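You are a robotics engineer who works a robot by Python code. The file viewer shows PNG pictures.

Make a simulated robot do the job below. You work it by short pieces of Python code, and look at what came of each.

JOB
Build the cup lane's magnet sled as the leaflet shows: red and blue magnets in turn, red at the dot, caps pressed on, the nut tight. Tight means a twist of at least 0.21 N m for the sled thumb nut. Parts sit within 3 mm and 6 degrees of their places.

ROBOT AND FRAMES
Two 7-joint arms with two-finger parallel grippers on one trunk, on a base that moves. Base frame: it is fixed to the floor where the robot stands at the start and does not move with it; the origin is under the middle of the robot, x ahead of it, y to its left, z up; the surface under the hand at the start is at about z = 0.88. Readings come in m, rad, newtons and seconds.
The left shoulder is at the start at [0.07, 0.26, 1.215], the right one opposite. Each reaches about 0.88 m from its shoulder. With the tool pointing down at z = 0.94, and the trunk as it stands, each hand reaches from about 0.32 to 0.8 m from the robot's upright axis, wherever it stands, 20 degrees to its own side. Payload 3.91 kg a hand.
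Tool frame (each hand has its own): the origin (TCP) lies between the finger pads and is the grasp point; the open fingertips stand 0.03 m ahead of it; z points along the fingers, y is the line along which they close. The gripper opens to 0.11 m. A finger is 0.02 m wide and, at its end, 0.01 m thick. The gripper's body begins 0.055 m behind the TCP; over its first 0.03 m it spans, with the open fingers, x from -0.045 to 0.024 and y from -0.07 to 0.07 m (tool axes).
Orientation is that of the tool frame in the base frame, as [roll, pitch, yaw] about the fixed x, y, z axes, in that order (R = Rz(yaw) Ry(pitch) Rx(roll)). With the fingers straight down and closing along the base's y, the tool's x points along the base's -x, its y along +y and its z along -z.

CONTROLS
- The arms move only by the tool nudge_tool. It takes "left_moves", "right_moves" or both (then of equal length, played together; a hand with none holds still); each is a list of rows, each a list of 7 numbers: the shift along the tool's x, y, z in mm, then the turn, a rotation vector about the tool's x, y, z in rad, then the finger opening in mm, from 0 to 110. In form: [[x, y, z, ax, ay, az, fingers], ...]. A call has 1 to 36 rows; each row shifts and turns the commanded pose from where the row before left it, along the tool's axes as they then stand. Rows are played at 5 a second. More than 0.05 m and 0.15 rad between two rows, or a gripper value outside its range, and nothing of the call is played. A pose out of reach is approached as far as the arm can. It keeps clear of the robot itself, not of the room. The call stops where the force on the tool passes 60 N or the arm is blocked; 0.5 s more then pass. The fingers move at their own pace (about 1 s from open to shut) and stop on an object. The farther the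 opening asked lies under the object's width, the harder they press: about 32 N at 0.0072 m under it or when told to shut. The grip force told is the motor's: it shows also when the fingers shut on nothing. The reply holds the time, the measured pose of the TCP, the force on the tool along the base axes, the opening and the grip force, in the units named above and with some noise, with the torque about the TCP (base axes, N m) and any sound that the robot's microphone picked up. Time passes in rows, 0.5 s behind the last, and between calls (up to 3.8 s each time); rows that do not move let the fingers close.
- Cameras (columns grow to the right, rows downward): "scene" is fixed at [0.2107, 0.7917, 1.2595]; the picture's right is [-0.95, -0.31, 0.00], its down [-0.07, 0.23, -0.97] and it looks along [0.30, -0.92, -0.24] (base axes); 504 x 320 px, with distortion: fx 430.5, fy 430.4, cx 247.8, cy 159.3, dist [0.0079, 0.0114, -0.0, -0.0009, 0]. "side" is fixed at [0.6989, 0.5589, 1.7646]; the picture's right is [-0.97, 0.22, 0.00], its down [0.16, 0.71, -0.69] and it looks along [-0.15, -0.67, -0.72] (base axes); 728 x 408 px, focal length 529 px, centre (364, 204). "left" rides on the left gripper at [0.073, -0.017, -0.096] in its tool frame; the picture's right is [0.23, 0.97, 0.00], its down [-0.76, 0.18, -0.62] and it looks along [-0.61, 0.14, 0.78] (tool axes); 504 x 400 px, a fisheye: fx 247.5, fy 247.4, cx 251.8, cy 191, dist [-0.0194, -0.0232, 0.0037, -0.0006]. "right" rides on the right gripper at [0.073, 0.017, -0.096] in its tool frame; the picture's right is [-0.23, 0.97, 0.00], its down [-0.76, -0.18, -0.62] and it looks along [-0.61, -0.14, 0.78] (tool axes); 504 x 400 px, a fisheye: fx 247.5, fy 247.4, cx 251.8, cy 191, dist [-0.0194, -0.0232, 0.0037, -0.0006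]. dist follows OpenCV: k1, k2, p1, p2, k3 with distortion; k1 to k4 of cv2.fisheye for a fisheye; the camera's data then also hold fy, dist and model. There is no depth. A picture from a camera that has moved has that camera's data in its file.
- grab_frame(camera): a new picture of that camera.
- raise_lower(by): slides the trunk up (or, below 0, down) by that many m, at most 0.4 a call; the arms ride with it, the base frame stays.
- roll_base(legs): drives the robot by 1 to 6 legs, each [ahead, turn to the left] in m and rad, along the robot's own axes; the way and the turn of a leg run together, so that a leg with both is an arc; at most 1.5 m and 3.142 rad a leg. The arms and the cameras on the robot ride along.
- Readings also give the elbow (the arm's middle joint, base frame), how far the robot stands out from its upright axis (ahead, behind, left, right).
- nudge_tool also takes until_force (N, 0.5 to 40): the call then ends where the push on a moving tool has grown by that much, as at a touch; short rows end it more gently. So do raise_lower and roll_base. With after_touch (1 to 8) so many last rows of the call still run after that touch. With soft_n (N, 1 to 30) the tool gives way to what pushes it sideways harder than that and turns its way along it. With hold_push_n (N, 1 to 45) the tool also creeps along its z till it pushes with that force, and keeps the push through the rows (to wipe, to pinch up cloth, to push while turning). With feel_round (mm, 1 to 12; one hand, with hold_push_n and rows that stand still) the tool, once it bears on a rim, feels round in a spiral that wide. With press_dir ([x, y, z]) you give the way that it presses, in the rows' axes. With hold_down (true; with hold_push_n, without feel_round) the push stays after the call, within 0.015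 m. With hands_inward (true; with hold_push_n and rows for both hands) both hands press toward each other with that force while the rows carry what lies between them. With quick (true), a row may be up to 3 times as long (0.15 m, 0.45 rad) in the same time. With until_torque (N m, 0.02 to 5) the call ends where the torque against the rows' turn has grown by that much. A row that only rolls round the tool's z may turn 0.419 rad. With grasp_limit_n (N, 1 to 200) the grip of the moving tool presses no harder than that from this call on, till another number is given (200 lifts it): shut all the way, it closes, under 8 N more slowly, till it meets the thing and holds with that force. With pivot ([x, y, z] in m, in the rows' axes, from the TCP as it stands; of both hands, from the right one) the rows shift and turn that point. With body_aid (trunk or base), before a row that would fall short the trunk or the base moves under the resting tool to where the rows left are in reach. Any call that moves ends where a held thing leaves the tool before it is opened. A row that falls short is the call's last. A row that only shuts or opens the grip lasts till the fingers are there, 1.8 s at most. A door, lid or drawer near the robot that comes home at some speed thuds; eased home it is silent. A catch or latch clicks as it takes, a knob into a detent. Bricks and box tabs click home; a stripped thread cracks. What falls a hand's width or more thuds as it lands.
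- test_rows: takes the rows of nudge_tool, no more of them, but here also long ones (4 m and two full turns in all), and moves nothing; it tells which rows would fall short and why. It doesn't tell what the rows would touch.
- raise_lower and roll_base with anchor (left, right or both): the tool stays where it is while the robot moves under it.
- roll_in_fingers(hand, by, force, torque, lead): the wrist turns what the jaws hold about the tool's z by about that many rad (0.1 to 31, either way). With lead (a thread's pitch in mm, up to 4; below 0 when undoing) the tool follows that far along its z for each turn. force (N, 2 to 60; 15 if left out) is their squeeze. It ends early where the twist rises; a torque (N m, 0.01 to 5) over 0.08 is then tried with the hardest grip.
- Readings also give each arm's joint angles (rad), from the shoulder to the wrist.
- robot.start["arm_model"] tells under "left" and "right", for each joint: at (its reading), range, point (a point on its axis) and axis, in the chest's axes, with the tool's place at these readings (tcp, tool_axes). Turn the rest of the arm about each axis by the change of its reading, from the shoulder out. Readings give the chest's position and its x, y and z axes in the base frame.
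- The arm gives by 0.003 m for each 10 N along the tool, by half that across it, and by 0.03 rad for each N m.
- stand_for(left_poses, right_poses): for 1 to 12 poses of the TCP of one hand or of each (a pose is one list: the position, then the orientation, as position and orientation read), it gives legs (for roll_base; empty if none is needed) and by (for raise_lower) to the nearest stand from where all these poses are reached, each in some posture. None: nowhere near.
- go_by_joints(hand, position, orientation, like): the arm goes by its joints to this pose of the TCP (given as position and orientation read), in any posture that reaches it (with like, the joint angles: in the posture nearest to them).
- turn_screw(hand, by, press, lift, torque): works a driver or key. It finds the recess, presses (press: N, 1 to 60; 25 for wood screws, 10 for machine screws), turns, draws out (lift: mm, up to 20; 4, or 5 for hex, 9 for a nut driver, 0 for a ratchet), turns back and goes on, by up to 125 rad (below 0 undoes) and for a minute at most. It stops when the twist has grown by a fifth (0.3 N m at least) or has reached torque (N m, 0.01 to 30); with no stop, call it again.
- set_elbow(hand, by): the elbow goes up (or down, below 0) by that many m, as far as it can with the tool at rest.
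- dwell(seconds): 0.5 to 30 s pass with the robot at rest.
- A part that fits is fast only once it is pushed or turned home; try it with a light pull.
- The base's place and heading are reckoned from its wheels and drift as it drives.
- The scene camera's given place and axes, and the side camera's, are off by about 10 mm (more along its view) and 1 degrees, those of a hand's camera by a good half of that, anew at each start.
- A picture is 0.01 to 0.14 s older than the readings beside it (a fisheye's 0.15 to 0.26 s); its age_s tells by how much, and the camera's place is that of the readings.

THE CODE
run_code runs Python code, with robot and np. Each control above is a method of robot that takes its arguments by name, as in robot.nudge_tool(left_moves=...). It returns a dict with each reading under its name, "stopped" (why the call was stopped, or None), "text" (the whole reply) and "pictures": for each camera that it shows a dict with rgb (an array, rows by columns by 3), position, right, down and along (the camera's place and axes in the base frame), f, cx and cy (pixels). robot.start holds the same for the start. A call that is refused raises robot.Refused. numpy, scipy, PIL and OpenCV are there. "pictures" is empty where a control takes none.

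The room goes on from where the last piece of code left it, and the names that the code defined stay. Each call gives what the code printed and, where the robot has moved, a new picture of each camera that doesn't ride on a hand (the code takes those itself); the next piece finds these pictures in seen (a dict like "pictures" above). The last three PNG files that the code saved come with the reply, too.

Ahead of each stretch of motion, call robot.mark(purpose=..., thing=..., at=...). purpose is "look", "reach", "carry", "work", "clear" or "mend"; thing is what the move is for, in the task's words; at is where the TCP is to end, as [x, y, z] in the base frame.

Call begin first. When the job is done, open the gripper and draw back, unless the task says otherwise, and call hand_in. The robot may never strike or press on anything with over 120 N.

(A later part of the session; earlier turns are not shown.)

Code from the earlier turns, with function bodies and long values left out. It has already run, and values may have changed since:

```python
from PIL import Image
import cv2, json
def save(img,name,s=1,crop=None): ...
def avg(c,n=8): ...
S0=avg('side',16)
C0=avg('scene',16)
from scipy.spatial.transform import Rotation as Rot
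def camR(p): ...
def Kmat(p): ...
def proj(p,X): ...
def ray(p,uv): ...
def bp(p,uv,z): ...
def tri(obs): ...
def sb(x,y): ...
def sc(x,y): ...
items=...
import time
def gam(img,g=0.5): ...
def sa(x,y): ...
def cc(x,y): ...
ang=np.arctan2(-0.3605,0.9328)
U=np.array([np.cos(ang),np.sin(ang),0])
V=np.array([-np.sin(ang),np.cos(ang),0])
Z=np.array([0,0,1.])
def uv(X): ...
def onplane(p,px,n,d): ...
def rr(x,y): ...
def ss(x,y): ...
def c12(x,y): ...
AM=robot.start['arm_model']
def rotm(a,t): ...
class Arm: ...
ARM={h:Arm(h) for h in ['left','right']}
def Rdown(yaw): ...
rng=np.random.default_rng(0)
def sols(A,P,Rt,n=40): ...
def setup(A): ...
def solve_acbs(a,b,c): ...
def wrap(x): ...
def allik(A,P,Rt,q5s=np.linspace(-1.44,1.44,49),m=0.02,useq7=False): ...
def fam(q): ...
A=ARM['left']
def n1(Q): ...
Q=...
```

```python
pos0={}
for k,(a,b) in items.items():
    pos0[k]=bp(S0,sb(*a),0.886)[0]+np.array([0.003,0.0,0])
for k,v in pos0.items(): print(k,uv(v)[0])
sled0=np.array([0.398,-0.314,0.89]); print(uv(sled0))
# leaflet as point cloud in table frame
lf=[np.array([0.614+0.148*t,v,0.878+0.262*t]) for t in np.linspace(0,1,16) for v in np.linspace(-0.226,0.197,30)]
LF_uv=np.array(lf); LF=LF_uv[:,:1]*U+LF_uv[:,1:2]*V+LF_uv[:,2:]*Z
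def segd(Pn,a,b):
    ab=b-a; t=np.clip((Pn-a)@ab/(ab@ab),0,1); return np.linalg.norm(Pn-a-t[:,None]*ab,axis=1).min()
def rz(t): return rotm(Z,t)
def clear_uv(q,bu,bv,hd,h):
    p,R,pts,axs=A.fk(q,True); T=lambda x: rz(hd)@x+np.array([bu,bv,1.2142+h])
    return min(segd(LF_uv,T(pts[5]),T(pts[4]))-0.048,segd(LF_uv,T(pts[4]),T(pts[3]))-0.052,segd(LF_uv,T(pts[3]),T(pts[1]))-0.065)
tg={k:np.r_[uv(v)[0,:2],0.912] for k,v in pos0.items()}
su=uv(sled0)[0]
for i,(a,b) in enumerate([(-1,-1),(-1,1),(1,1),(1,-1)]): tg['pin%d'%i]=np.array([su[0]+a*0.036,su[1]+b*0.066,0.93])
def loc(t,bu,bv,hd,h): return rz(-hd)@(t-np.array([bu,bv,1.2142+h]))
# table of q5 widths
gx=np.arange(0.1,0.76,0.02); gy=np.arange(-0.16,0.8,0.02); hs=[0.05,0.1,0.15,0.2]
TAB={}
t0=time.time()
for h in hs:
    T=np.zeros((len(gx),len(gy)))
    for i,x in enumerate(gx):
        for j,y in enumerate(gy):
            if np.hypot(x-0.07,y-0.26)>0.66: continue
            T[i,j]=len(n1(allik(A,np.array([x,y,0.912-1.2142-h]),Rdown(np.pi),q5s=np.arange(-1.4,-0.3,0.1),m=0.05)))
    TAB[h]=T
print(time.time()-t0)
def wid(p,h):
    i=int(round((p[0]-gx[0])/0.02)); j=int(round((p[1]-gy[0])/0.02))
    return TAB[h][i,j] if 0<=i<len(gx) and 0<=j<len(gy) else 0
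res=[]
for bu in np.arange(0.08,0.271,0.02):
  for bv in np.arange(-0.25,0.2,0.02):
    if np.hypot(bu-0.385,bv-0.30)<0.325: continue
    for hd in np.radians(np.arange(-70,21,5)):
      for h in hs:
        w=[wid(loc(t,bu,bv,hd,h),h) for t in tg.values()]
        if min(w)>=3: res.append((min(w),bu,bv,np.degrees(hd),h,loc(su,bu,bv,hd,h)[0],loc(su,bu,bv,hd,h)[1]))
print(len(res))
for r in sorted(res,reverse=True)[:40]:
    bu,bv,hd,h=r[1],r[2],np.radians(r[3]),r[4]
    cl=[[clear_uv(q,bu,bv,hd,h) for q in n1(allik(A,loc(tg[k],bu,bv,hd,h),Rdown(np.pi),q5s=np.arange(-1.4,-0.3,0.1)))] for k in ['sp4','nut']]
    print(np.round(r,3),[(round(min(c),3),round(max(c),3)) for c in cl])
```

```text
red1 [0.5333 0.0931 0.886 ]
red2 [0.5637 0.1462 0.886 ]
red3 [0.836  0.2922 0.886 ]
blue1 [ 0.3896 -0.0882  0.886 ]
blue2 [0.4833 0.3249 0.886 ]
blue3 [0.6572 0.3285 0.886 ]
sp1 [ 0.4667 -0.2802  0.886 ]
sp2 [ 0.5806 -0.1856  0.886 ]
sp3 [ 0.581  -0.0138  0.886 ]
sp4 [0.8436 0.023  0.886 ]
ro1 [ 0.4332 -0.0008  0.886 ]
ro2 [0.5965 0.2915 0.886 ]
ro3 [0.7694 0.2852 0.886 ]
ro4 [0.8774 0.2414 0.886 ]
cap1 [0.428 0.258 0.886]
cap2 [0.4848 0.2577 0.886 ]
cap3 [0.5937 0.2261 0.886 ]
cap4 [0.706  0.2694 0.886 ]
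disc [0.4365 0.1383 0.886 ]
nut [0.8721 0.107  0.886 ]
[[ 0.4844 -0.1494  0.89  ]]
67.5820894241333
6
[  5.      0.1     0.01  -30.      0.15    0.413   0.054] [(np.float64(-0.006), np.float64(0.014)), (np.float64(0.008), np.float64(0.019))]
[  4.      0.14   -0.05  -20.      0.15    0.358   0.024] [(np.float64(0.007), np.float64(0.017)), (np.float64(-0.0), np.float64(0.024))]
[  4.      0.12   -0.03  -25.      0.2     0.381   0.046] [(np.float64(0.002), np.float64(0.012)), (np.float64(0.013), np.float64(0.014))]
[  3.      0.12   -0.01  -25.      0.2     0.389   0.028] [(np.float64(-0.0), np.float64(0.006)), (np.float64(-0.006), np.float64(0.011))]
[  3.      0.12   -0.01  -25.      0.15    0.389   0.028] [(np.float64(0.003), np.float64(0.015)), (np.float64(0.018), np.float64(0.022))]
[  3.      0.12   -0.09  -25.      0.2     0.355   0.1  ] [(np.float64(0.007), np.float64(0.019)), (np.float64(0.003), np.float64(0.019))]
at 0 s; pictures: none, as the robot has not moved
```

```python
def skel(h,q,chest=np.array([0.0012,-0.0013,1.2142]),hd=0):
    p,R,pts,axs=ARM[h].fk(np.array(q),True); return (rz(hd)@np.r_[pts,[p]].T).T+chest
def overlay(p,crop,s,name,pts=None,circ=None,g=0.55,lines=None,col=(0,255,0)):
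    x0,y0,x1,y1=crop
    im=cv2.resize(np.ascontiguousarray(gam(p['rgb'],g)[y0:y1,x0:x1]),None,fx=s,fy=s,interpolation=cv2.INTER_CUBIC)
    T=lambda X:((proj(p,X)-[x0,y0]+0.5)*s-0.5)
    if pts is not None:
        for u_ in T(pts): cv2.drawMarker(im,tuple(int(round(a)) for a in u_),col,cv2.MARKER_CROSS,9,1)
    for L in (lines or []):
        cv2.polylines(im,[np.round(T(L)*16).astype(np.int32)],False,col,1,cv2.LINE_AA,4)
    if name: Image.fromarray(im).save(name)
    return im
def ballring(p,c,r):
    d=c-p['position']; d/=np.linalg.norm(d); a=np.cross(d,Z); a/=np.linalg.norm(a); b=np.cross(d,a)
    t=np.linspace(0,2*np.pi,40)[:,None]; return c+r*(np.cos(t)*a+np.sin(t)*b)
sk=skel('right',AM['right']['at'])
overlay(C0,(280,0,430,120),8,'a.png',pts=sk,lines=[sk]+[ballring(C0,sk[i],0.048) for i in [4,5]])
sk=skel('left',AM['left']['at'])
overlay(S0,(500,190,728,408),5,'b.png',pts=sk,lines=[sk]+[ballring(S0,sk[i],0.048) for i in [4,5]])
res=[]
for bu in np.arange(0.1,0.271,0.03):
  for bv in np.arange(-0.15,0.35,0.03):
    if np.hypot(bu-0.385,bv-0.30)<0.33: continue
    for hd in np.radians(np.arange(-80,11,10)):
      for h in [0.1,0.15,0.2]:
        if wid(loc(tg['sp4'],bu,bv,hd,h),h)<3: continue
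        c=[clear_uv(q,bu,bv,hd,h) for q in n1(allik(A,loc(tg['sp4'],bu,bv,hd,h),Rdown(np.pi),q5s=np.arange(-1.4,-0.3,0.2)))]
        if c: res.append((min(c),max(c),bu,bv,np.degrees(hd),h,*loc(su,bu,bv,hd,h)[:2],' '.join(k for k,t in tg.items() if wid(loc(t,bu,bv,hd,h),h)<3)))
for r in sorted(res,reverse=True)[:30]: print(np.round(r[:-1],3),r[-1])
```

```text
[  0.041   0.042   0.25   -0.03  -60.      0.15    0.221   0.143] red1 red2 red3 blue1 blue2 blue3 sp3 ro1 ro2 ro3 ro4 cap1 cap2 cap3 cap4 disc nut pin1 pin2
[  0.041   0.042   0.25   -0.03  -60.      0.2     0.221   0.143] red1 red2 red3 blue1 blue2 blue3 sp3 ro1 ro2 ro3 ro4 cap1 cap2 cap3 cap4 disc pin1 pin2
[  0.041   0.042   0.25   -0.06  -60.      0.2     0.195   0.158] red1 red2 red3 blue1 blue2 blue3 sp3 ro1 ro2 ro3 ro4 cap1 cap2 cap3 cap4 disc nut pin1 pin2
[  0.041   0.041   0.25   -0.09  -60.      0.2     0.169   0.173] red1 red2 red3 blue1 blue2 blue3 sp3 ro1 ro2 ro3 ro4 cap1 cap2 cap3 cap4 disc nut pin1 pin2
[  0.04    0.042   0.25   -0.12  -50.      0.15    0.173   0.161] red1 red2 red3 blue1 blue2 blue3 sp3 ro1 ro2 ro3 ro4 cap1 cap2 cap3 cap4 disc nut pin1 pin2
[  0.04    0.04    0.22    0.    -60.      0.1     0.262   0.154] red1 red2 red3 blue1 blue2 blue3 sp3 ro1 ro2 ro3 ro4 cap1 cap2 cap3 cap4 disc nut pin1 pin2
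[  0.04    0.04    0.22    0.    -70.      0.2     0.231   0.197] red1 red2 red3 blue1 blue2 blue3 sp3 ro1 ro2 ro3 ro4 cap1 cap2 cap3 cap4 disc nut pin1 pin2
[  0.04    0.041   0.25   -0.15  -50.      0.2     0.15    0.18 ] red1 red2 red3 blue1 blue2 blue3 sp3 ro1 ro2 ro3 ro4 cap1 cap2 cap3 cap4 disc nut pin1 pin2
[  0.04    0.041   0.22   -0.03  -60.      0.15    0.236   0.169] red1 red2 red3 blue1 blue2 blue3 sp3 ro1 ro2 ro3 ro4 cap1 cap2 cap3 cap4 disc nut pin1 pin2
[  0.04    0.042   0.22   -0.03  -60.      0.2     0.236   0.169] red1 red2 red3 blue1 blue2 blue3 sp3 ro1 ro2 ro3 ro4 cap1 cap2 cap3 cap4 disc nut pin1 pin2
[  0.04    0.04    0.22   -0.12  -50.      0.1     0.193   0.184] red1 red2 red3 blue1 blue2 blue3 sp2 sp3 ro1 ro2 ro3 ro4 cap1 cap2 cap3 cap4 disc nut pin0 pin1 pin2
[  0.04    0.041   0.22   -0.06  -60.      0.2     0.21    0.184] red1 red2 red3 blue1 blue2 blue3 sp3 ro1 ro2 ro3 ro4 cap1 cap2 cap3 cap4 disc nut pin1 pin2
[  0.039   0.04    0.22   -0.09  -60.      0.2     0.184   0.199] red1 red2 red3 blue1 blue2 blue3 sp3 ro1 ro2 ro3 ro4 cap1 cap2 cap3 cap4 disc nut pin1 pin2
[  0.039   0.042   0.25   -0.12  -50.      0.2     0.173   0.161] red1 red2 red3 blue1 blue2 blue3 sp3 ro1 ro2 ro3 ro4 cap1 cap2 cap3 cap4 disc pin1 pin2
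[  0.039   0.04    0.22   -0.12  -50.      0.15    0.193   0.184] red1 red2 red3 blue1 blue2 blue3 sp3 ro1 ro2 ro3 ro4 cap1 cap2 cap3 cap4 disc nut pin1 pin2
[  0.039   0.04    0.22   -0.15  -50.      0.15    0.17    0.203] red1 red2 red3 blue1 blue2 blue3 sp3 ro1 ro2 ro3 ro4 cap1 cap2 cap3 cap4 disc nut pin1 pin2
[  0.038   0.04    0.19    0.03  -70.      0.2     0.269   0.215] red1 red2 red3 blue2 blue3 ro1 ro2 ro3 ro4 cap1 cap2 cap3 cap4 disc nut pin1
[  0.038   0.041   0.19   -0.03  -60.      0.15    0.251   0.195] red1 red2 red3 blue1 blue2 blue3 sp3 ro1 ro2 ro3 ro4 cap1 cap2 cap3 cap4 disc nut pin1
[  0.038   0.04    0.19   -0.03  -60.      0.2     0.251   0.195] red1 red2 red3 blue2 blue3 sp3 ro1 ro2 ro3 ro4 cap1 cap2 cap3 cap4 disc pin1
[  0.038   0.04    0.19   -0.06  -60.      0.2     0.225   0.21 ] red1 red2 red3 blue1 blue2 blue3 sp3 ro1 ro2 ro3 ro4 cap1 cap2 cap3 cap4 disc pin1 pin2
[  0.037   0.039   0.19   -0.09  -60.      0.2     0.199   0.225] red1 red2 red3 blue1 blue2 blue3 sp3 ro1 ro2 ro3 ro4 cap1 cap2 cap3 cap4 disc nut pin1 pin2
[  0.037   0.04    0.25   -0.03  -40.      0.1     0.256   0.059] red1 red2 red3 blue1 blue2 blue3 sp3 ro1 ro2 ro3 ro4 cap1 cap2 cap3 cap4 disc pin1 pin2
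[  0.037   0.042   0.25   -0.03  -50.      0.15    0.242   0.103] red1 red2 red3 blue1 blue2 blue3 sp3 ro1 ro2 ro3 ro4 cap1 cap2 cap3 cap4 disc
[  0.037   0.041   0.25   -0.03  -40.      0.15    0.256   0.059] red1 red2 red3 blue1 blue2 blue3 ro1 ro2 ro3 cap1 cap2 cap4 disc
[  0.036   0.041   0.25   -0.03  -50.      0.1     0.242   0.103] red1 red2 red3 blue1 blue2 blue3 sp3 ro1 ro2 ro3 ro4 cap1 cap2 cap3 cap4 disc pin1 pin2
[  0.036   0.038   0.16   -0.03  -60.      0.15    0.266   0.221] red1 red2 red3 blue1 blue2 blue3 ro1 ro2 ro3 ro4 cap1 cap2 cap3 cap4 disc nut pin1
[  0.036   0.038   0.16    0.    -70.      0.2     0.251   0.254] red1 red2 red3 blue1 blue2 blue3 ro1 ro2 ro3 ro4 cap1 cap2 cap3 cap4 disc nut pin1 pin2
[  0.036   0.04    0.16    0.03  -70.      0.2     0.28    0.244] red1 red2 red3 blue1 blue2 blue3 ro1 ro2 ro3 ro4 cap1 cap2 cap3 cap4 disc nut pin1
[  0.035   0.04    0.22    0.    -50.      0.1     0.284   0.107] red1 red2 red3 blue1 blue2 blue3 sp3 ro1 ro2 ro3 ro4 cap1 cap2 cap3 cap4 disc pin1 pin2
[  0.035   0.039   0.16   -0.06  -60.      0.2     0.24    0.236] red1 red2 red3 blue1 blue2 blue3 ro1 ro2 ro3 ro4 cap1 cap2 cap3 cap4 disc pin1 pin2
at 0 s; pictures: a.png, b.png
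```

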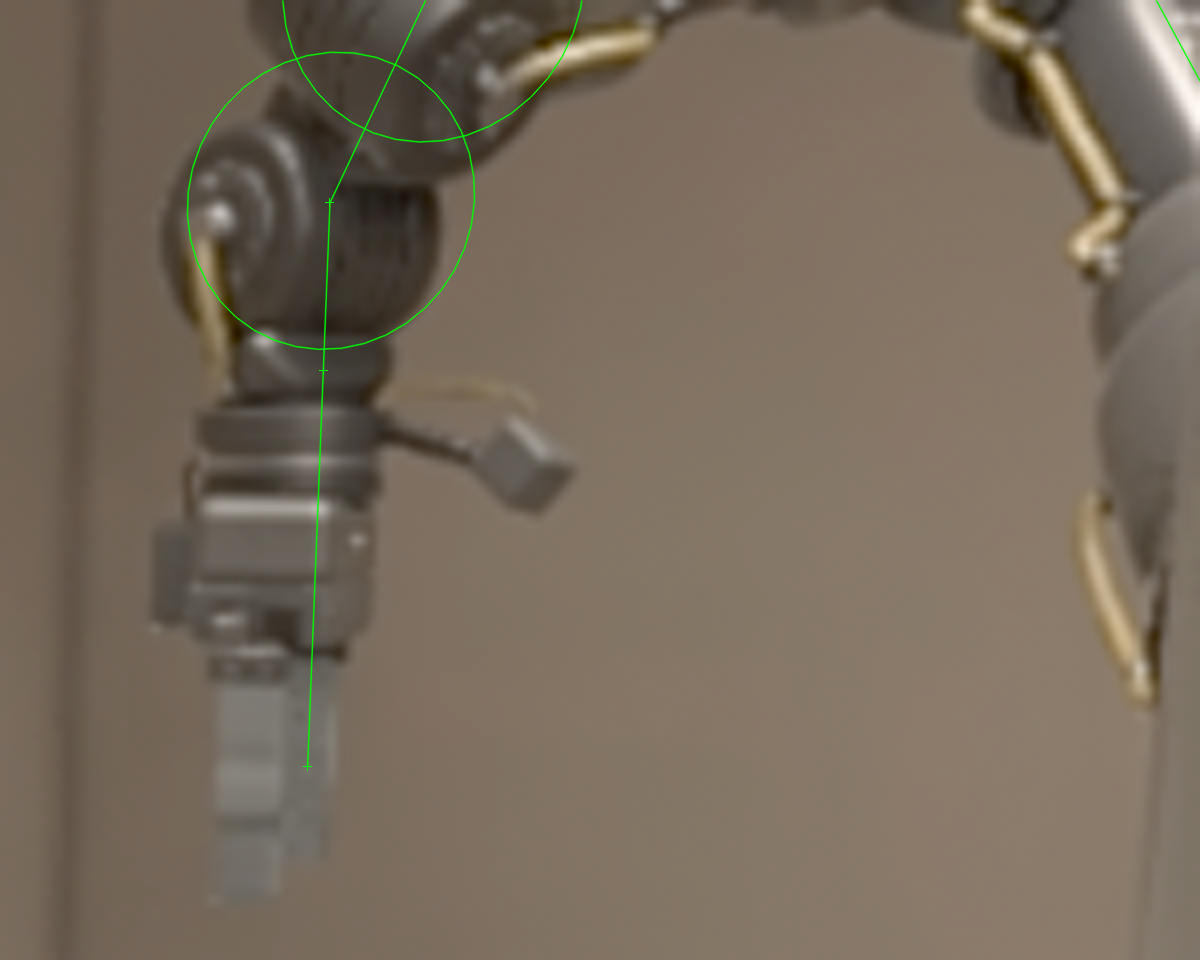

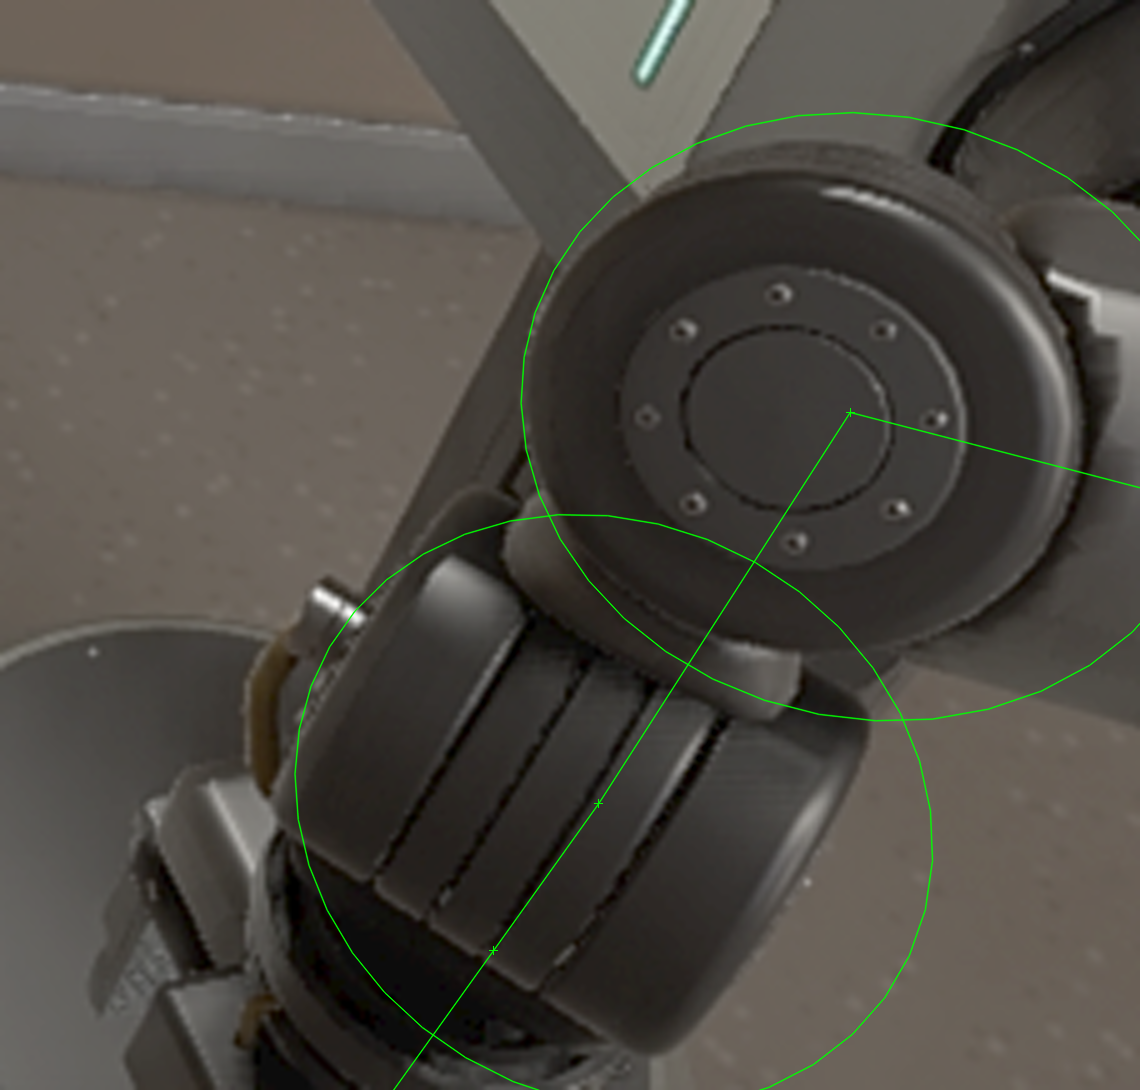

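```python
from scipy import ndimage as ndi
def geo(A,r,dz,q5):
    # elbow-up solution with wrist at azimuth 0
    W=np.array([r,0,dz]); d=np.linalg.norm(W); w=W/d; a=A.a0; p=A.p0-A.S; zt=-Z
    R5=rotm(a[4],q5); w5=R5@(p[5]-p[4])+p[4]-p[3]; par=a[3]*(a[3]@w5); per=w5-par
    c=(d*d-p[3]@p[3]-w5@w5)/2-p[3]@par
    for q4 in solve_acbs(p[3]@per,p[3]@np.cross(a[3],per),c):
        q4=wrap(q4)
        if not 0.3<q4<2.45: continue
        R4=rotm(a[3],q4); wl=(R4@w5+p[3])/d; a6=R4@R5@a[5]
        cr=np.cross(wl,w); R0_=rotm(cr/np.linalg.norm(cr),np.arctan2(np.linalg.norm(cr),wl@w))
        b=R0_@a6; bpar=w*(w@b); bper=b-bpar
        c_=[rotm(w,ph)@R0_ for ph in solve_acbs(zt@bper,zt@np.cross(w,bper),-zt@bpar)]
        if c_: return max(c_,key=lambda Rs:(Rs@p[3])[2])
    return None
rs=np.arange(0.05,0.67,0.01); azs=np.radians(np.arange(-100,131,2)); RZ=Rot.from_euler('z',azs[:,None]).as_matrix()
zs=np.round(np.arange(-0.52,-0.27,0.03),2); q5s=np.arange(-1.4,-0.35,0.1)
WID={}
gx=np.arange(0.0,0.8,0.01); gy=np.arange(-0.2,0.9,0.01); GX,GY=np.meshgrid(gx,gy,indexing='ij')
for z in zs:
    Wd=np.zeros((len(rs),len(azs)))
    for i,r in enumerate(rs):
        for q5 in q5s:
            Rs=geo(A,r,z+A.L,q5)
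            if Rs is None: continue
            e=Rot.from_matrix(RZ@Rs).as_euler('YXZ'); q1=-e[:,0]; q2=e[:,1]; q3=e[:,2]
            Wd[i]+=(q1>-1.1)&(q1<2.9)&(q2>-0.35)&(np.abs(q3)<2.51)&(q3<0)
    ri=(np.hypot(GX-0.07,GY-0.26)-rs[0])/0.01; ai=(np.arctan2(GY-0.26,GX-0.07)-azs[0])/np.radians(2)
    G=ndi.map_coordinates(Wd,[ri,ai],order=1)
    ok=G>=3.5
    WID[z]=(ndi.distance_transform_edt(ok)-ndi.distance_transform_edt(~ok))*0.01
MG=np.array([WID[z] for z in zs])
def marg(P):
    P=np.atleast_2d(P); return ndi.map_coordinates(MG,[(P[:,2]-zs[0])/0.03,(P[:,0]-gx[0])/0.01,(P[:,1]-gy[0])/0.01],order=1,mode='nearest')
names=list(tg); TG=np.array([tg[k] for k in names])
def margs(bu,bv,hd,h):
    L=(TG-np.array([bu,bv,1.2142+h]))@rz(hd); return np.minimum(marg(L),marg(L+[0,0,0.06])),L
ix=lambda ks:[names.index(k) for k in ks]
pins=ix(['pin0','pin1','pin2','pin3']); far=ix(['sp4','nut','ro4','ro3']); near=[i for i in range(len(names)) if i not in far and names[i]!='red3']
res=[]
for bu in np.arange(-0.04,0.2,0.02):
  for bv in np.arange(-0.25,0.2,0.02):
    for hdd in np.arange(-50,11,5):
      hd=np.radians(hdd)
      for h in [0.12,0.16,0.2]:
        mA,L=margs(bu,bv,hd,h)
        if mA[near].min()<0.015: continue
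        for d in [0.08,0.1,0.12,0.14,0.16]:
            b2=(bu+d*np.cos(hd),bv+d*np.sin(hd))
            if np.hypot(b2[0]-0.385,b2[1]-0.30)<0.33 or b2[0]>0.26: continue
            mB,LB=margs(*b2,hd,h)
            if mB[far+pins].min()<0.015: continue
            res.append((min(mA[near].min(),mB[far+pins].min()),bu,bv,hdd,h,d,mA[names.index('red3')],*LB[pins].mean(0)[:2]))
print(len(res))
out=[]
for r in sorted(res,reverse=True)[:150]:
    _,bu,bv,hdd,h,d=r[:6]; hd=np.radians(hdd); b2=(bu+d*np.cos(hd),bv+d*np.sin(hd))
    c=[clear_uv(q,*b2,hd,h) for q in n1(allik(A,loc(tg['sp4'],*b2,hd,h),Rdown(np.pi),q5s=np.arange(-1.35,-0.6,0.2)))]
    out.append((min(c),max(c))+r)
print('clmin clmax margin bu bv hd h d red3A sledB')
for r in out[:15]: print(np.round(r,3))
print()
for r in sorted(out,reverse=True)[:15]: print(np.round(r,3))
```

```text
16
clmin clmax margin bu bv hd h d red3A sledB
[  0.001   0.028   0.022   0.06   -0.07  -20.      0.2     0.12   -0.055   0.306   0.071]
[  0.005   0.03    0.021   0.02   -0.03  -25.      0.2     0.16   -0.07    0.311   0.088]
[  0.001   0.028   0.021   0.04   -0.07  -20.      0.2     0.14   -0.074   0.305   0.077]
[  0.009   0.022   0.02    0.04   -0.05  -20.      0.16    0.12   -0.057   0.332   0.059]
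[  0.001   0.027   0.019   0.02   -0.07  -20.      0.2     0.16   -0.094   0.304   0.084]
[  0.006   0.031   0.019   0.04   -0.03  -25.      0.2     0.14   -0.051   0.313   0.08 ]
[ -0.005   0.026   0.019   0.04   -0.03  -25.      0.2     0.12   -0.051   0.333   0.08 ]
[ -0.006   0.026   0.019   0.02   -0.03  -25.      0.2     0.14   -0.07    0.331   0.088]
[  0.009   0.022   0.018   0.02   -0.05  -20.      0.16    0.14   -0.077   0.33    0.065]
[ -0.007   0.025   0.018   0.     -0.03  -25.      0.2     0.16   -0.089   0.33    0.097]
[  0.003   0.028   0.017   0.06   -0.09  -15.      0.2     0.14   -0.081   0.285   0.052]
[  0.009   0.034   0.016   0.04   -0.03  -25.      0.2     0.16   -0.051   0.293   0.08 ]
[  0.002   0.028   0.016   0.04   -0.09  -15.      0.2     0.16   -0.1     0.285   0.058]
[  0.011   0.024   0.016   0.02   -0.01  -25.      0.16    0.14   -0.055   0.34    0.07 ]
[  0.008   0.02    0.016   0.02   -0.01  -25.      0.16    0.12   -0.055   0.36    0.07 ]

[  0.011   0.024   0.016   0.02   -0.01  -25.      0.16    0.14   -0.055   0.34    0.07 ]
[  0.009   0.034   0.016   0.04   -0.03  -25.      0.2     0.16   -0.051   0.293   0.08 ]
[  0.009   0.022   0.02    0.04   -0.05  -20.      0.16    0.12   -0.057   0.332   0.059]
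[  0.009   0.022   0.018   0.02   -0.05  -20.      0.16    0.14   -0.077   0.33    0.065]
[  0.008   0.02    0.016   0.02   -0.01  -25.      0.16    0.12   -0.055   0.36    0.07 ]
[  0.006   0.031   0.019   0.04   -0.03  -25.      0.2     0.14   -0.051   0.313   0.08 ]
[  0.005   0.03    0.021   0.02   -0.03  -25.      0.2     0.16   -0.07    0.311   0.088]
[  0.003   0.028   0.016   0.08   -0.09  -15.      0.2     0.12   -0.061   0.286   0.047]
[  0.003   0.028   0.017   0.06   -0.09  -15.      0.2     0.14   -0.081   0.285   0.052]
[  0.002   0.028   0.016   0.04   -0.09  -15.      0.2     0.16   -0.1     0.285   0.058]
[  0.001   0.028   0.022   0.06   -0.07  -20.      0.2     0.12   -0.055   0.306   0.071]
[  0.001   0.028   0.021   0.04   -0.07  -20.      0.2     0.14   -0.074   0.305   0.077]
[  0.001   0.027   0.019   0.02   -0.07  -20.      0.2     0.16   -0.094   0.304   0.084]
[ -0.005   0.026   0.019   0.04   -0.03  -25.      0.2     0.12   -0.051   0.333   0.08 ]
[ -0.006   0.026   0.019   0.02   -0.03  -25.      0.2     0.14   -0.07    0.331   0.088]
at 0 s; pictures: none, as the robot has not moved
```

```python
print(' '*18,' '.join('%5s'%n for n in names))
for hdd in [-22,-26,-30]:
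    hd=np.radians(hdd)
    for d in [0.03,0.06,0.09,0.12,0.15,0.18,0.21,0.24]:
        b=(d*np.cos(hd),d*np.sin(hd)); h=0.19
        m,L=margs(*b,hd,h)
        cs=[]
        for k in ['sp4','nut']:
            c=[clear_uv(q,*b,hd,h) for q in n1(allik(A,loc(tg[k],*b,hd,h),Rdown(np.pi),q5s=np.arange(-1.35,-0.6,0.1)))]
            cs.append((int(1000*min(c)),int(1000*max(c))) if c else None)
        print('%4d %.2f         '%(hdd,d),' '.join('%5d'%(1000*x) for x in m),cs,L[pins].mean(0)[:2].round(3))
# strut
def s_(x,y): return sb(x,y)
print('foot',uv(bp(S0,[sb(305,602),sb(370,478),sb(520,497),sb(668,642)],0.879)))
print('strut',uv(bp(C0,[(470/3,600/3),(505/3,607/3)],0.879)))
for v in [0.03,0.06,0.09]: print(v,uv(onplane(C0,(476/3,540/3),V,v)),uv(onplane(S0,sb(388,378),V,v)))
```

```text
red1  red2  red3 blue1 blue2 blue3   sp1   sp2   sp3   sp4   ro1   ro2   ro3   ro4  cap1  cap2  cap3  cap4  disc   nut  pin0  pin1  pin2  pin3
 -22 0.03            182   193   -70   142    61   109   -18    26   132   -98   134   156    -3  -107    60   112   181    66    75  -106    58   179   149    41 [None, None] [0.475 0.043]
 -22 0.06            152   165   -43   119    39   135    -1    53   161   -70   106   128    28   -80    39    89   180    92    45   -78    67   155   177    61 [None, None] [0.445 0.043]
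 -22 0.09            122   136   -16    99    18   121    13    81   190   -43    77   102    55   -54    17    68   155   119    15   -50    68   128   176    78 [None, None] [0.415 0.043]
 -22 0.12             92   107    19    75   -10    92    22   103   177   -14    49    78    83   -27   -10    47   131   146   -23   -21    68   103   149    91 [(-5, -4), None] [0.385 0.043]
 -22 0.15             62    80    42    47   -30    64    17   121   147    25    23    52   108     2   -24    27   109   139   -51    11    55    78   122    96 [(8, 19), (-3, 25)] [0.355 0.043]
 -22 0.18             32    51    67    20   -45    37    15   138   117    55   -10    30   133    31   -38    12    88   111   -78    40    38    53    95    95 [(5, 27), (24, 38)] [0.325 0.043]
 -22 0.21             -6    23    91   -13   -60     4    -2   145    87    85   -32     7   121    58   -61    -9    67    83  -107    68    24    32    69    82 [(11, 34), (13, 47)] [0.295 0.043]
 -22 0.24            -36    -9   112   -38   -80   -23   -19   131    57   115   -59   -19    92    86   -89   -34    46    58  -134    96     0     5    45    64 [(16, 37), (16, 55)] [0.265 0.043]
 -26 0.03            161   179   -52   147    21   119    14    46   150   -79   114   113    20   -93    53    85   161    83    55   -92    88   162   168    69 [None, None] [0.471 0.078]
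 -26 0.06            131   151   -26   121    -7   105    32    75   180   -49    85    84    45   -64    31    63   137   109    26   -64   100   134   184    90 [None, None] [0.441 0.078]
 -26 0.09            102   122     2    97   -28    77    45   102   190   -19    57    56    69   -36    12    43   111   134    -5   -37   103   107   155   110 [None, None] [0.411 0.078]
 -26 0.12             72    94    26    71   -49    48    55   129   161    13    31    33    91   -13    -7    22    87   121   -34    -5   101    80   127   128 [(-10, 13), (10, 11)] [0.381 0.078]
 -26 0.15             42    68    47    48   -64    18    53   156   131    41    -6     8   112    18   -26     6    65    92   -63    25    85    55    99   134 [(13, 23), (-4, 31)] [0.351 0.078]
 -26 0.18             15    41    68    27   -81   -17    52   175   101    70   -32   -23   101    45   -55   -14    44    64   -89    52    68    32    71   130 [(8, 30), (7, 41)] [0.321 0.078]
 -26 0.21            -18    19    89    -9   -98   -44    35   177    71    98   -59   -44    73    66   -84   -37    24    37  -110    78    44     2    44   113 [(12, 36), (13, 49)] [0.291 0.078]
 -26 0.24            -47    -9    94   -40  -120   -72    18   151    41   126   -83   -65    46    88  -113   -66    -2     4  -124   105    23   -24    15    90 [(16, 38), (16, 56)] [0.261 0.078]
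 -30 0.03            143   162   -42   130   -24    86    46    66   169   -64    98    68    31   -75    33    47   117    96    41   -77   117   142   187    91 [None, None] [0.464 0.113]
 -30 0.06            115   136   -21   103   -46    57    61    95   199   -37    68    41    52   -49    17    27    92   117    11   -51   133   114   163   117 [None, None] [0.434 0.113]
 -30 0.09             87   109     7    77   -67    27    78   123   173    -9    38    12    73   -27    -2     1    68   104   -20   -24   137    86   134   141 [(-14, -3), (-11, -11)] [0.404 0.113]
 -30 0.12             59    84    28    53   -84    -2    90   151   143    26     4   -19    94    -4   -26   -17    43    76   -47     6   129    58   105   161 [(8, 19), (18, 22)] [0.374 0.113]
 -30 0.15             30    62    50    26  -101   -34    91   180   113    53   -26   -43    85    23   -56   -35    21    48   -69    34   111    33    77   171 [(3, 26), (22, 35)] [0.344 0.113]
 -30 0.18              0    41    71    -2  -117   -63    83   185    83    82   -53   -68    55    44   -84   -51    -7    18   -88    61    87     2    48   149 [(9, 32), (9, 43)] [0.314 0.113]
 -30 0.21            -28    20    80   -24  -137   -93    67   157    53   110   -82   -90    25    65  -114   -75   -28   -18  -101    87    65   -24    17   125 [(12, 36), (13, 50)] [0.284 0.113]
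 -30 0.24            -51    -6    50   -50  -160  -121    52   129    23   138  -110  -110   -14    86  -143  -102   -45   -45  -118   114    41   -49    -9   102 [(15, 38), (15, 56)] [0.254 0.113]
foot [[0.7991 0.1886 0.879 ]
 [0.7896 0.1059 0.879 ]
 [0.7072 0.1068 0.879 ]
 [0.6118 0.1858 0.879 ]]
strut [[0.7768 0.1302 0.879 ]
 [0.739  0.1228 0.879 ]]
0.03 [[0.8892 0.03   0.8892]] [[0.8028 0.03   0.8725]]
0.06 [[0.8518 0.06   0.9033]] [[0.7886 0.06   0.9085]]
0.09 [[0.8144 0.09   0.9175]] [[0.7744 0.09   0.9445]]
at 0 s; pictures: none, as the robot has not moved
```

```python
hd=np.radians(-21.5); b=0.11*np.array([np.cos(hd),np.sin(hd)])
Lp=loc(np.r_[tg['red2'][:2],1.06]+[-0.005,0.0,0],*b,hd,0.19); print(Lp)
Rt=Rdown(np.radians(90)-hd)
Q=n1(allik(A,Lp,Rt,q5s=np.arange(-1.4,-0.5,0.1),useq7=True)); print(Q.round(2))
qg=Q[len(Q)//2]
for t in np.linspace(0,1,9):
    q=A.at*(1-t)+qg*t; p,R,pts,axs=A.fk(q,True); print(round(t,2),p.round(3),R[:,2].round(2),'elbow',pts[3].round(2),'uv',uv(p)[0].round(2))
print('right wall',uv(bp(S0,[(470,222),(600,235)],0.0)))
```

```text
[ 0.3562  0.3408 -0.3442]
[[ 1.45  1.   -1.76  2.33 -1.4  -0.25  1.69]
 [ 1.57  0.98 -1.94  2.33 -1.3  -0.25  1.69]
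 [ 1.68  0.95 -2.1   2.33 -1.2  -0.25  1.69]
 [ 1.77  0.91 -2.25  2.33 -1.1  -0.25  1.69]
 [ 1.85  0.87 -2.38  2.33 -1.   -0.25  1.69]
 [ 1.91  0.82 -2.5   2.33 -0.9  -0.26  1.69]]
0.0 [ 0.441  0.396 -0.045] [ 0.  0. -1.] elbow [0.22 0.52 0.23] uv [ 0.27  0.53 -0.04]
0.12 [ 0.398  0.494 -0.068] [ 0.07 -0.01 -1.  ] elbow [0.15 0.57 0.21] uv [ 0.19  0.6  -0.07]
0.25 [ 0.354  0.541 -0.128] [ 0.1  -0.08 -0.99] elbow [0.09 0.61 0.15] uv [ 0.13  0.63 -0.13]
0.38 [ 0.329  0.532 -0.206] [ 0.1  -0.19 -0.98] elbow [0.07 0.63 0.08] uv [ 0.12  0.62 -0.21]
0.5 [ 0.328  0.481 -0.275] [ 0.07 -0.29 -0.95] elbow [0.09 0.64 0.01] uv [ 0.13  0.57 -0.27]
0.62 [ 0.336  0.411 -0.321] [ 0.02 -0.35 -0.94] elbow [ 0.14  0.63 -0.03] uv [ 0.17  0.5  -0.32]
0.75 [ 0.343  0.35  -0.345] [-0.03 -0.33 -0.94] elbow [ 0.2   0.61 -0.05] uv [ 0.19  0.45 -0.35]
0.88 [ 0.347  0.322 -0.353] [-0.05 -0.21 -0.98] elbow [ 0.27  0.58 -0.03] uv [ 0.21  0.43 -0.35]
1.0 [ 0.356  0.341 -0.344] [ 0. -0. -1.] elbow [0.32 0.54 0.03] uv [ 0.21  0.45 -0.34]
right wall [[ 0.2089 -0.8466 -0.    ]
 [-0.353  -0.852   0.    ]]
at 0 s; pictures: none, as the robot has not moved
```

```python
LOG=[]
def st(r):
    global cur
    cur=r; LOG.append(r)
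    return r
def pose(r=None,h='left'):
    r=r or cur; return np.array(r[h+'_position'],float),Rot.from_euler('xyz',r[h+'_orientation']).as_matrix()
hdB=ang+hd
goal=np.array([0.11*np.cos(hdB),0.11*np.sin(hdB),1.4042])+rz(hdB)@Lp
robot.mark(purpose='reach',thing='red magnet',at=goal.round(3).tolist())
r=st(robot.raise_lower(by=0.19)); print(r['text'])
Pg=np.array(r['chest position'])+Lp
r=st(robot.go_by_joints(hand='left',position=Pg.tolist(),orientation=Rot.from_matrix(Rt).as_euler('xyz').tolist(),like=Q[2].tolist())); print(r['text'])
L1=avg('left',6); R1=avg('right',6)
save(L1['rgb'],'l.png',2)
```

```text
clock: 2.9
left_position: [0.4415, 0.3956, 1.3592]
left_orientation: [-3.141, 0.0, -3.141]
left_force: [1.1, 0.6, 0.3]
left_ft_torque: [0.01, 0.01, 0.0]
left_grip_width: 0.1101
left_finger_force: 0.0
left_joint angles: [-0.497, 2.347, 0.712, 1.967, -1.33, 0.627, 2.505]
left_elbow: [0.2264, 0.5175, 1.6392]
right_position: [0.3981, -0.4312, 1.3288]
right_orientation: [-3.141, -0.002, 3.139]
right_force: [1.1, 0.3, 0.7]
right_ft_torque: [0.03, 0.02, 0.03]
right_grip_width: 0.11
right_finger_force: 0.1
right_joint angles: [-0.304, 2.314, 0.389, 2.122, -1.143, 0.578, 2.515]
right_elbow: [0.1764, -0.5312, 1.6484]
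trunk travel left (down, up): [-0.915, 0.025]
robot x, y, heading: [0.0013, -0.0021, -0.001]
stands out: [0.495, 0.284, 0.599, 0.614]
chest position: [0.0009, -0.0009, 1.4041]
chest axes: [[1.0, 0.0, -0.0005], [0.0, 1.0, 0.0], [0.0005, 0.0, 1.0]]
clock: 7.7
left_position: [0.3578, 0.3402, 1.06]
left_orientation: [3.14, -0.002, 1.947]
left_force: [-0.1, -0.6, -0.5]
left_ft_torque: [0.01, 0.02, 0.01]
left_grip_width: 0.1101
left_finger_force: 0.1
left_joint angles: [1.693, 0.934, -2.136, 2.325, -1.173, -0.257, 1.695]
left_elbow: [0.3124, 0.5497, 1.4212]
right_position: [0.3984, -0.4307, 1.3311]
right_orientation: [-3.141, 0.0, 3.139]
right_force: [-0.1, 0.1, 0.0]
right_ft_torque: [0.02, -0.02, 0.01]
right_grip_width: 0.11
right_finger_force: 0.0
right_joint angles: [-0.309, 2.311, 0.393, 2.126, -1.145, 0.571, 2.517]
right_elbow: [0.1756, -0.5296, 1.6489]
trunk travel left (down, up): [-0.915, 0.025]
robot x, y, heading: [0.0013, -0.0021, -0.001]
stands out: [0.452, 0.284, 0.626, 0.615]
chest position: [-0.0003, -0.0002, 1.4063]
chest axes: [[1.0, 0.0, 0.0001], [0.0, 1.0, -0.0001], [-0.0001, 0.0001, 1.0]]
at 8 s; pictures: scene, side, l.png
```

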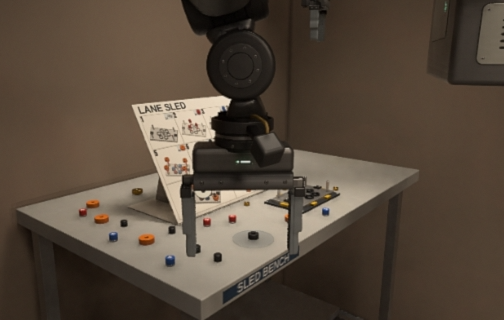

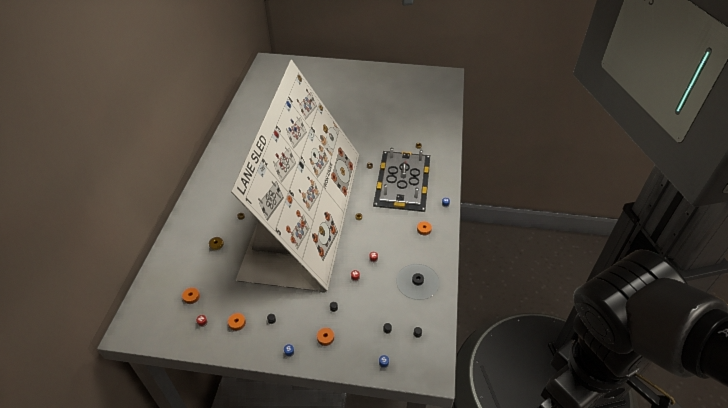

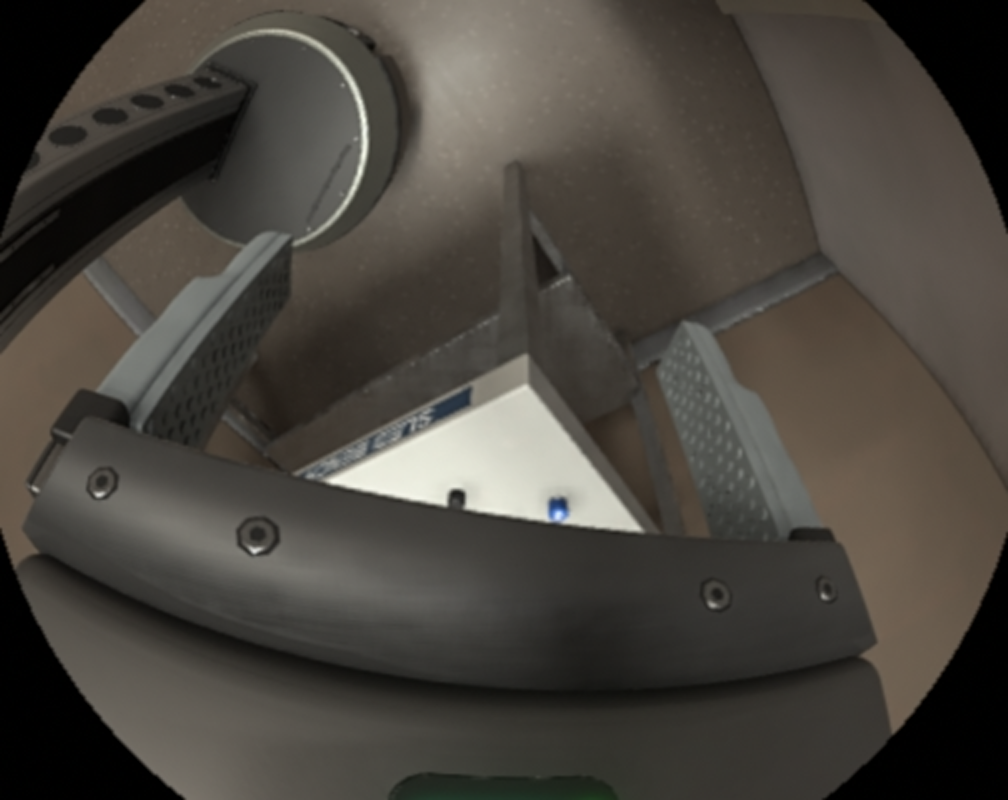

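```python
def rows_from(P0,R0,poses,grips):
    rows=[]; P,R=P0,R0
    for (p,Rn),g in zip(poses,grips):
        d=R.T@(p-P)*1000; w=Rot.from_matrix(R.T@Rn).as_rotvec()
        rows.append([float(x) for x in d]+[float(x) for x in w]+[float(g)]); P,R=p,Rn
    return rows
def vtest(d,hdd,wps,off=0):
    hd=np.radians(hdd); b=d*np.array([np.cos(hd),np.sin(hd)])+[0,off]
    poses=[(rz(-hd)@(np.array(w[:3])-[b[0],b[1],0]),Rdown(np.radians(w[3])-hd)) for w in wps]
    return robot.test_rows(left_moves=rows_from(*pose(),poses,[40]*len(poses)))['text']
def visit(k,az=90,via=[]):
    t=tg[k]; return [list(v)+[1.0,az] for v in via]+[[t[0],t[1],0.99,az],[t[0],t[1],t[2],az],[t[0],t[1],0.99,az]]+[list(v)+[1.0,az] for v in via[::-1]]
sv=[[su[0],su[1],1.02,90]]
for hdd,d in [(-21.5,0.11),(-21.5,0.09),(-21.5,0.06),(-21.5,0.19)]:
    print('---',hdd,d)
    for k in names:
        via=[(0.58,0.3)] if tg[k][0]>0.62 else []
        if k in('sp4','nut'): via+=[(0.84,0.3)]
        t=vtest(d,hdd,sv+visit(k,90,via)+sv)
        if 'short' in t: print(k,t[:230])
print(t)
```

```text
--- -21.5 0.11
ro4 left hand would fall short: row 4 (row 4: joint 3 at its end (1 is at the shoulder); short by 0.028 m and 0.0 rad; another posture of the arm reaches the last pose; with body_aid the robot looks for a place from which the rows are
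cap1 left hand would fall short: row 2, 5 (row 2: joint 3, 4 at its end (1 is at the shoulder); short by 0.123 m and 0.0 rad; another posture of the arm reaches the last pose; with body_aid the robot looks for a place from which the ro
nut left hand would fall short: row 5 (row 5: joint 3 at its end (1 is at the shoulder); short by 0.029 m and 0.0 rad; another posture of the arm reaches the last pose; with body_aid the robot looks for a place from which the rows are
--- -21.5 0.09
sp4 left hand would fall short: row 5, 6 (row 5: joint 3 at its end (1 is at the shoulder); short by 0.056 m and 0.0 rad; another posture of the arm reaches the last pose; with body_aid the robot looks for a place from which the rows 
ro4 left hand would fall short: row 3, 4, 5 (row 3: joint 3 at its end (1 is at the shoulder); short by 0.007 m and 0.0 rad; another posture of the arm reaches the last pose; with body_aid the robot looks for a place from which the ro
nut left hand would fall short: row 4, 5, 6 (row 4: joint 3 at its end (1 is at the shoulder); short by 0.012 m and 0.0 rad; another posture of the arm reaches the last pose; with body_aid the robot looks for a place from which the ro
--- -21.5 0.06
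red3 left hand would fall short: row 4, 5 (row 4: joint 3 at its end (1 is at the shoulder); short by 0.059 m and 0.0 rad; another posture of the arm reaches the last pose; with body_aid the robot looks for a place from which the rows 
sp4 left hand would fall short: row 4, 5, 6, 7 (row 4: joint 3 at its end (1 is at the shoulder); short by 0.103 m and 0.0 rad; another posture of the arm reaches the last pose; with body_aid the robot looks for a place from which the
ro4 left hand would fall short: row 3, 4, 5 (row 3: joint 3 at its end (1 is at the shoulder); short by 0.034 m and 0.0 rad; another posture of the arm reaches the last pose; with body_aid the robot looks for a place from which the ro
nut left hand would fall short: row 4, 5, 6, 7 (row 4: joint 3 at its end (1 is at the shoulder); short by 0.17 m and 0.0 rad; another posture of the arm reaches the last pose; with body_aid the robot looks for a place from which the 
--- -21.5 0.19
blue2 left hand would fall short: row 2, 3, 4, 5 (row 2: joint 3, 4 at its end (1 is at the shoulder); short by 0.31 m and 0.0 rad; another posture of the arm reaches the last pose; with body_aid the robot looks for a place from which t
cap1 left hand would fall short: row 2, 3, 4, 5 (row 2: joint 3, 4 at its end (1 is at the shoulder); short by 0.265 m and 0.0 rad; another posture of the arm reaches the last pose; with body_aid the robot looks for a place from which 
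cap2 left hand would fall short: row 2, 3, 5 (row 2: joint 3, 4 at its end (1 is at the shoulder); short by 0.239 m and 0.0 rad; another posture of the arm reaches the last pose; with body_aid the robot looks for a place from which the
disc left hand would fall short: row 2, 3, 4, 5 (row 2: joint 3, 4 at its end (1 is at the shoulder); short by 0.142 m and 0.0 rad; another posture of the arm reaches the last pose; with body_aid the robot looks for a place from which 
every row is in reach
at 8 s; pictures: scene, side
```

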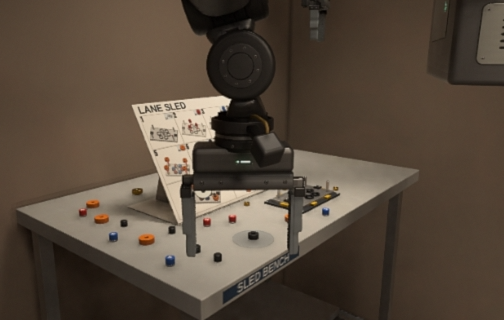

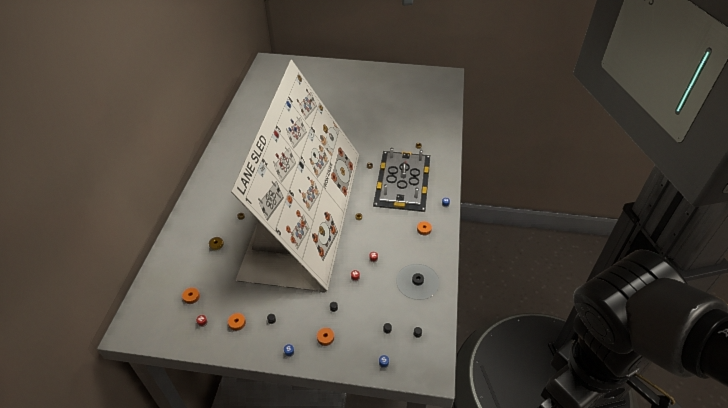

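```python
r=st(robot.roll_base(legs=[[0.0,float(hdB)],[0.10,0.0]])); print(r['text'])
L2=avg('left',8); R2=avg('right',8); S2=avg('side',8); C2=avg('scene',8)
save(L2['rgb'],'l.png',2); save(R2['rgb'],'r.png',2)
```

```text
clock: 11.5
left_position: [0.5652, -0.0635, 1.0593]
left_orientation: [-3.141, 0.0, 1.198]
left_force: [0.0, -0.1, -0.4]
left_ft_torque: [-0.01, 0.02, 0.01]
left_grip_width: 0.1101
left_finger_force: 0.0
left_joint angles: [1.691, 0.937, -2.133, 2.325, -1.175, -0.258, 1.695]
left_elbow: [0.6763, 0.1163, 1.4223]
right_position: [0.0698, -0.655, 1.3289]
right_orientation: [3.141, -0.001, 2.388]
right_force: [0.5, 0.2, -0.1]
right_ft_torque: [-0.01, -0.02, 0.01]
right_grip_width: 0.11
right_finger_force: 0.1
right_joint angles: [-0.311, 2.311, 0.393, 2.124, -1.145, 0.572, 2.517]
right_elbow: [-0.1577, -0.5768, 1.6482]
trunk travel left (down, up): [-0.917, 0.023]
robot x, y, heading: [0.0766, -0.069, -0.75]
stands out: [0.453, 0.284, 0.626, 0.615]
chest position: [0.0742, -0.0688, 1.4069]
chest axes: [[0.7305, -0.6829, -0.0007], [0.6829, 0.7305, -0.0001], [0.0006, -0.0003, 1.0]]
at 11 s; pictures: scene, side, l.png, r.png
```

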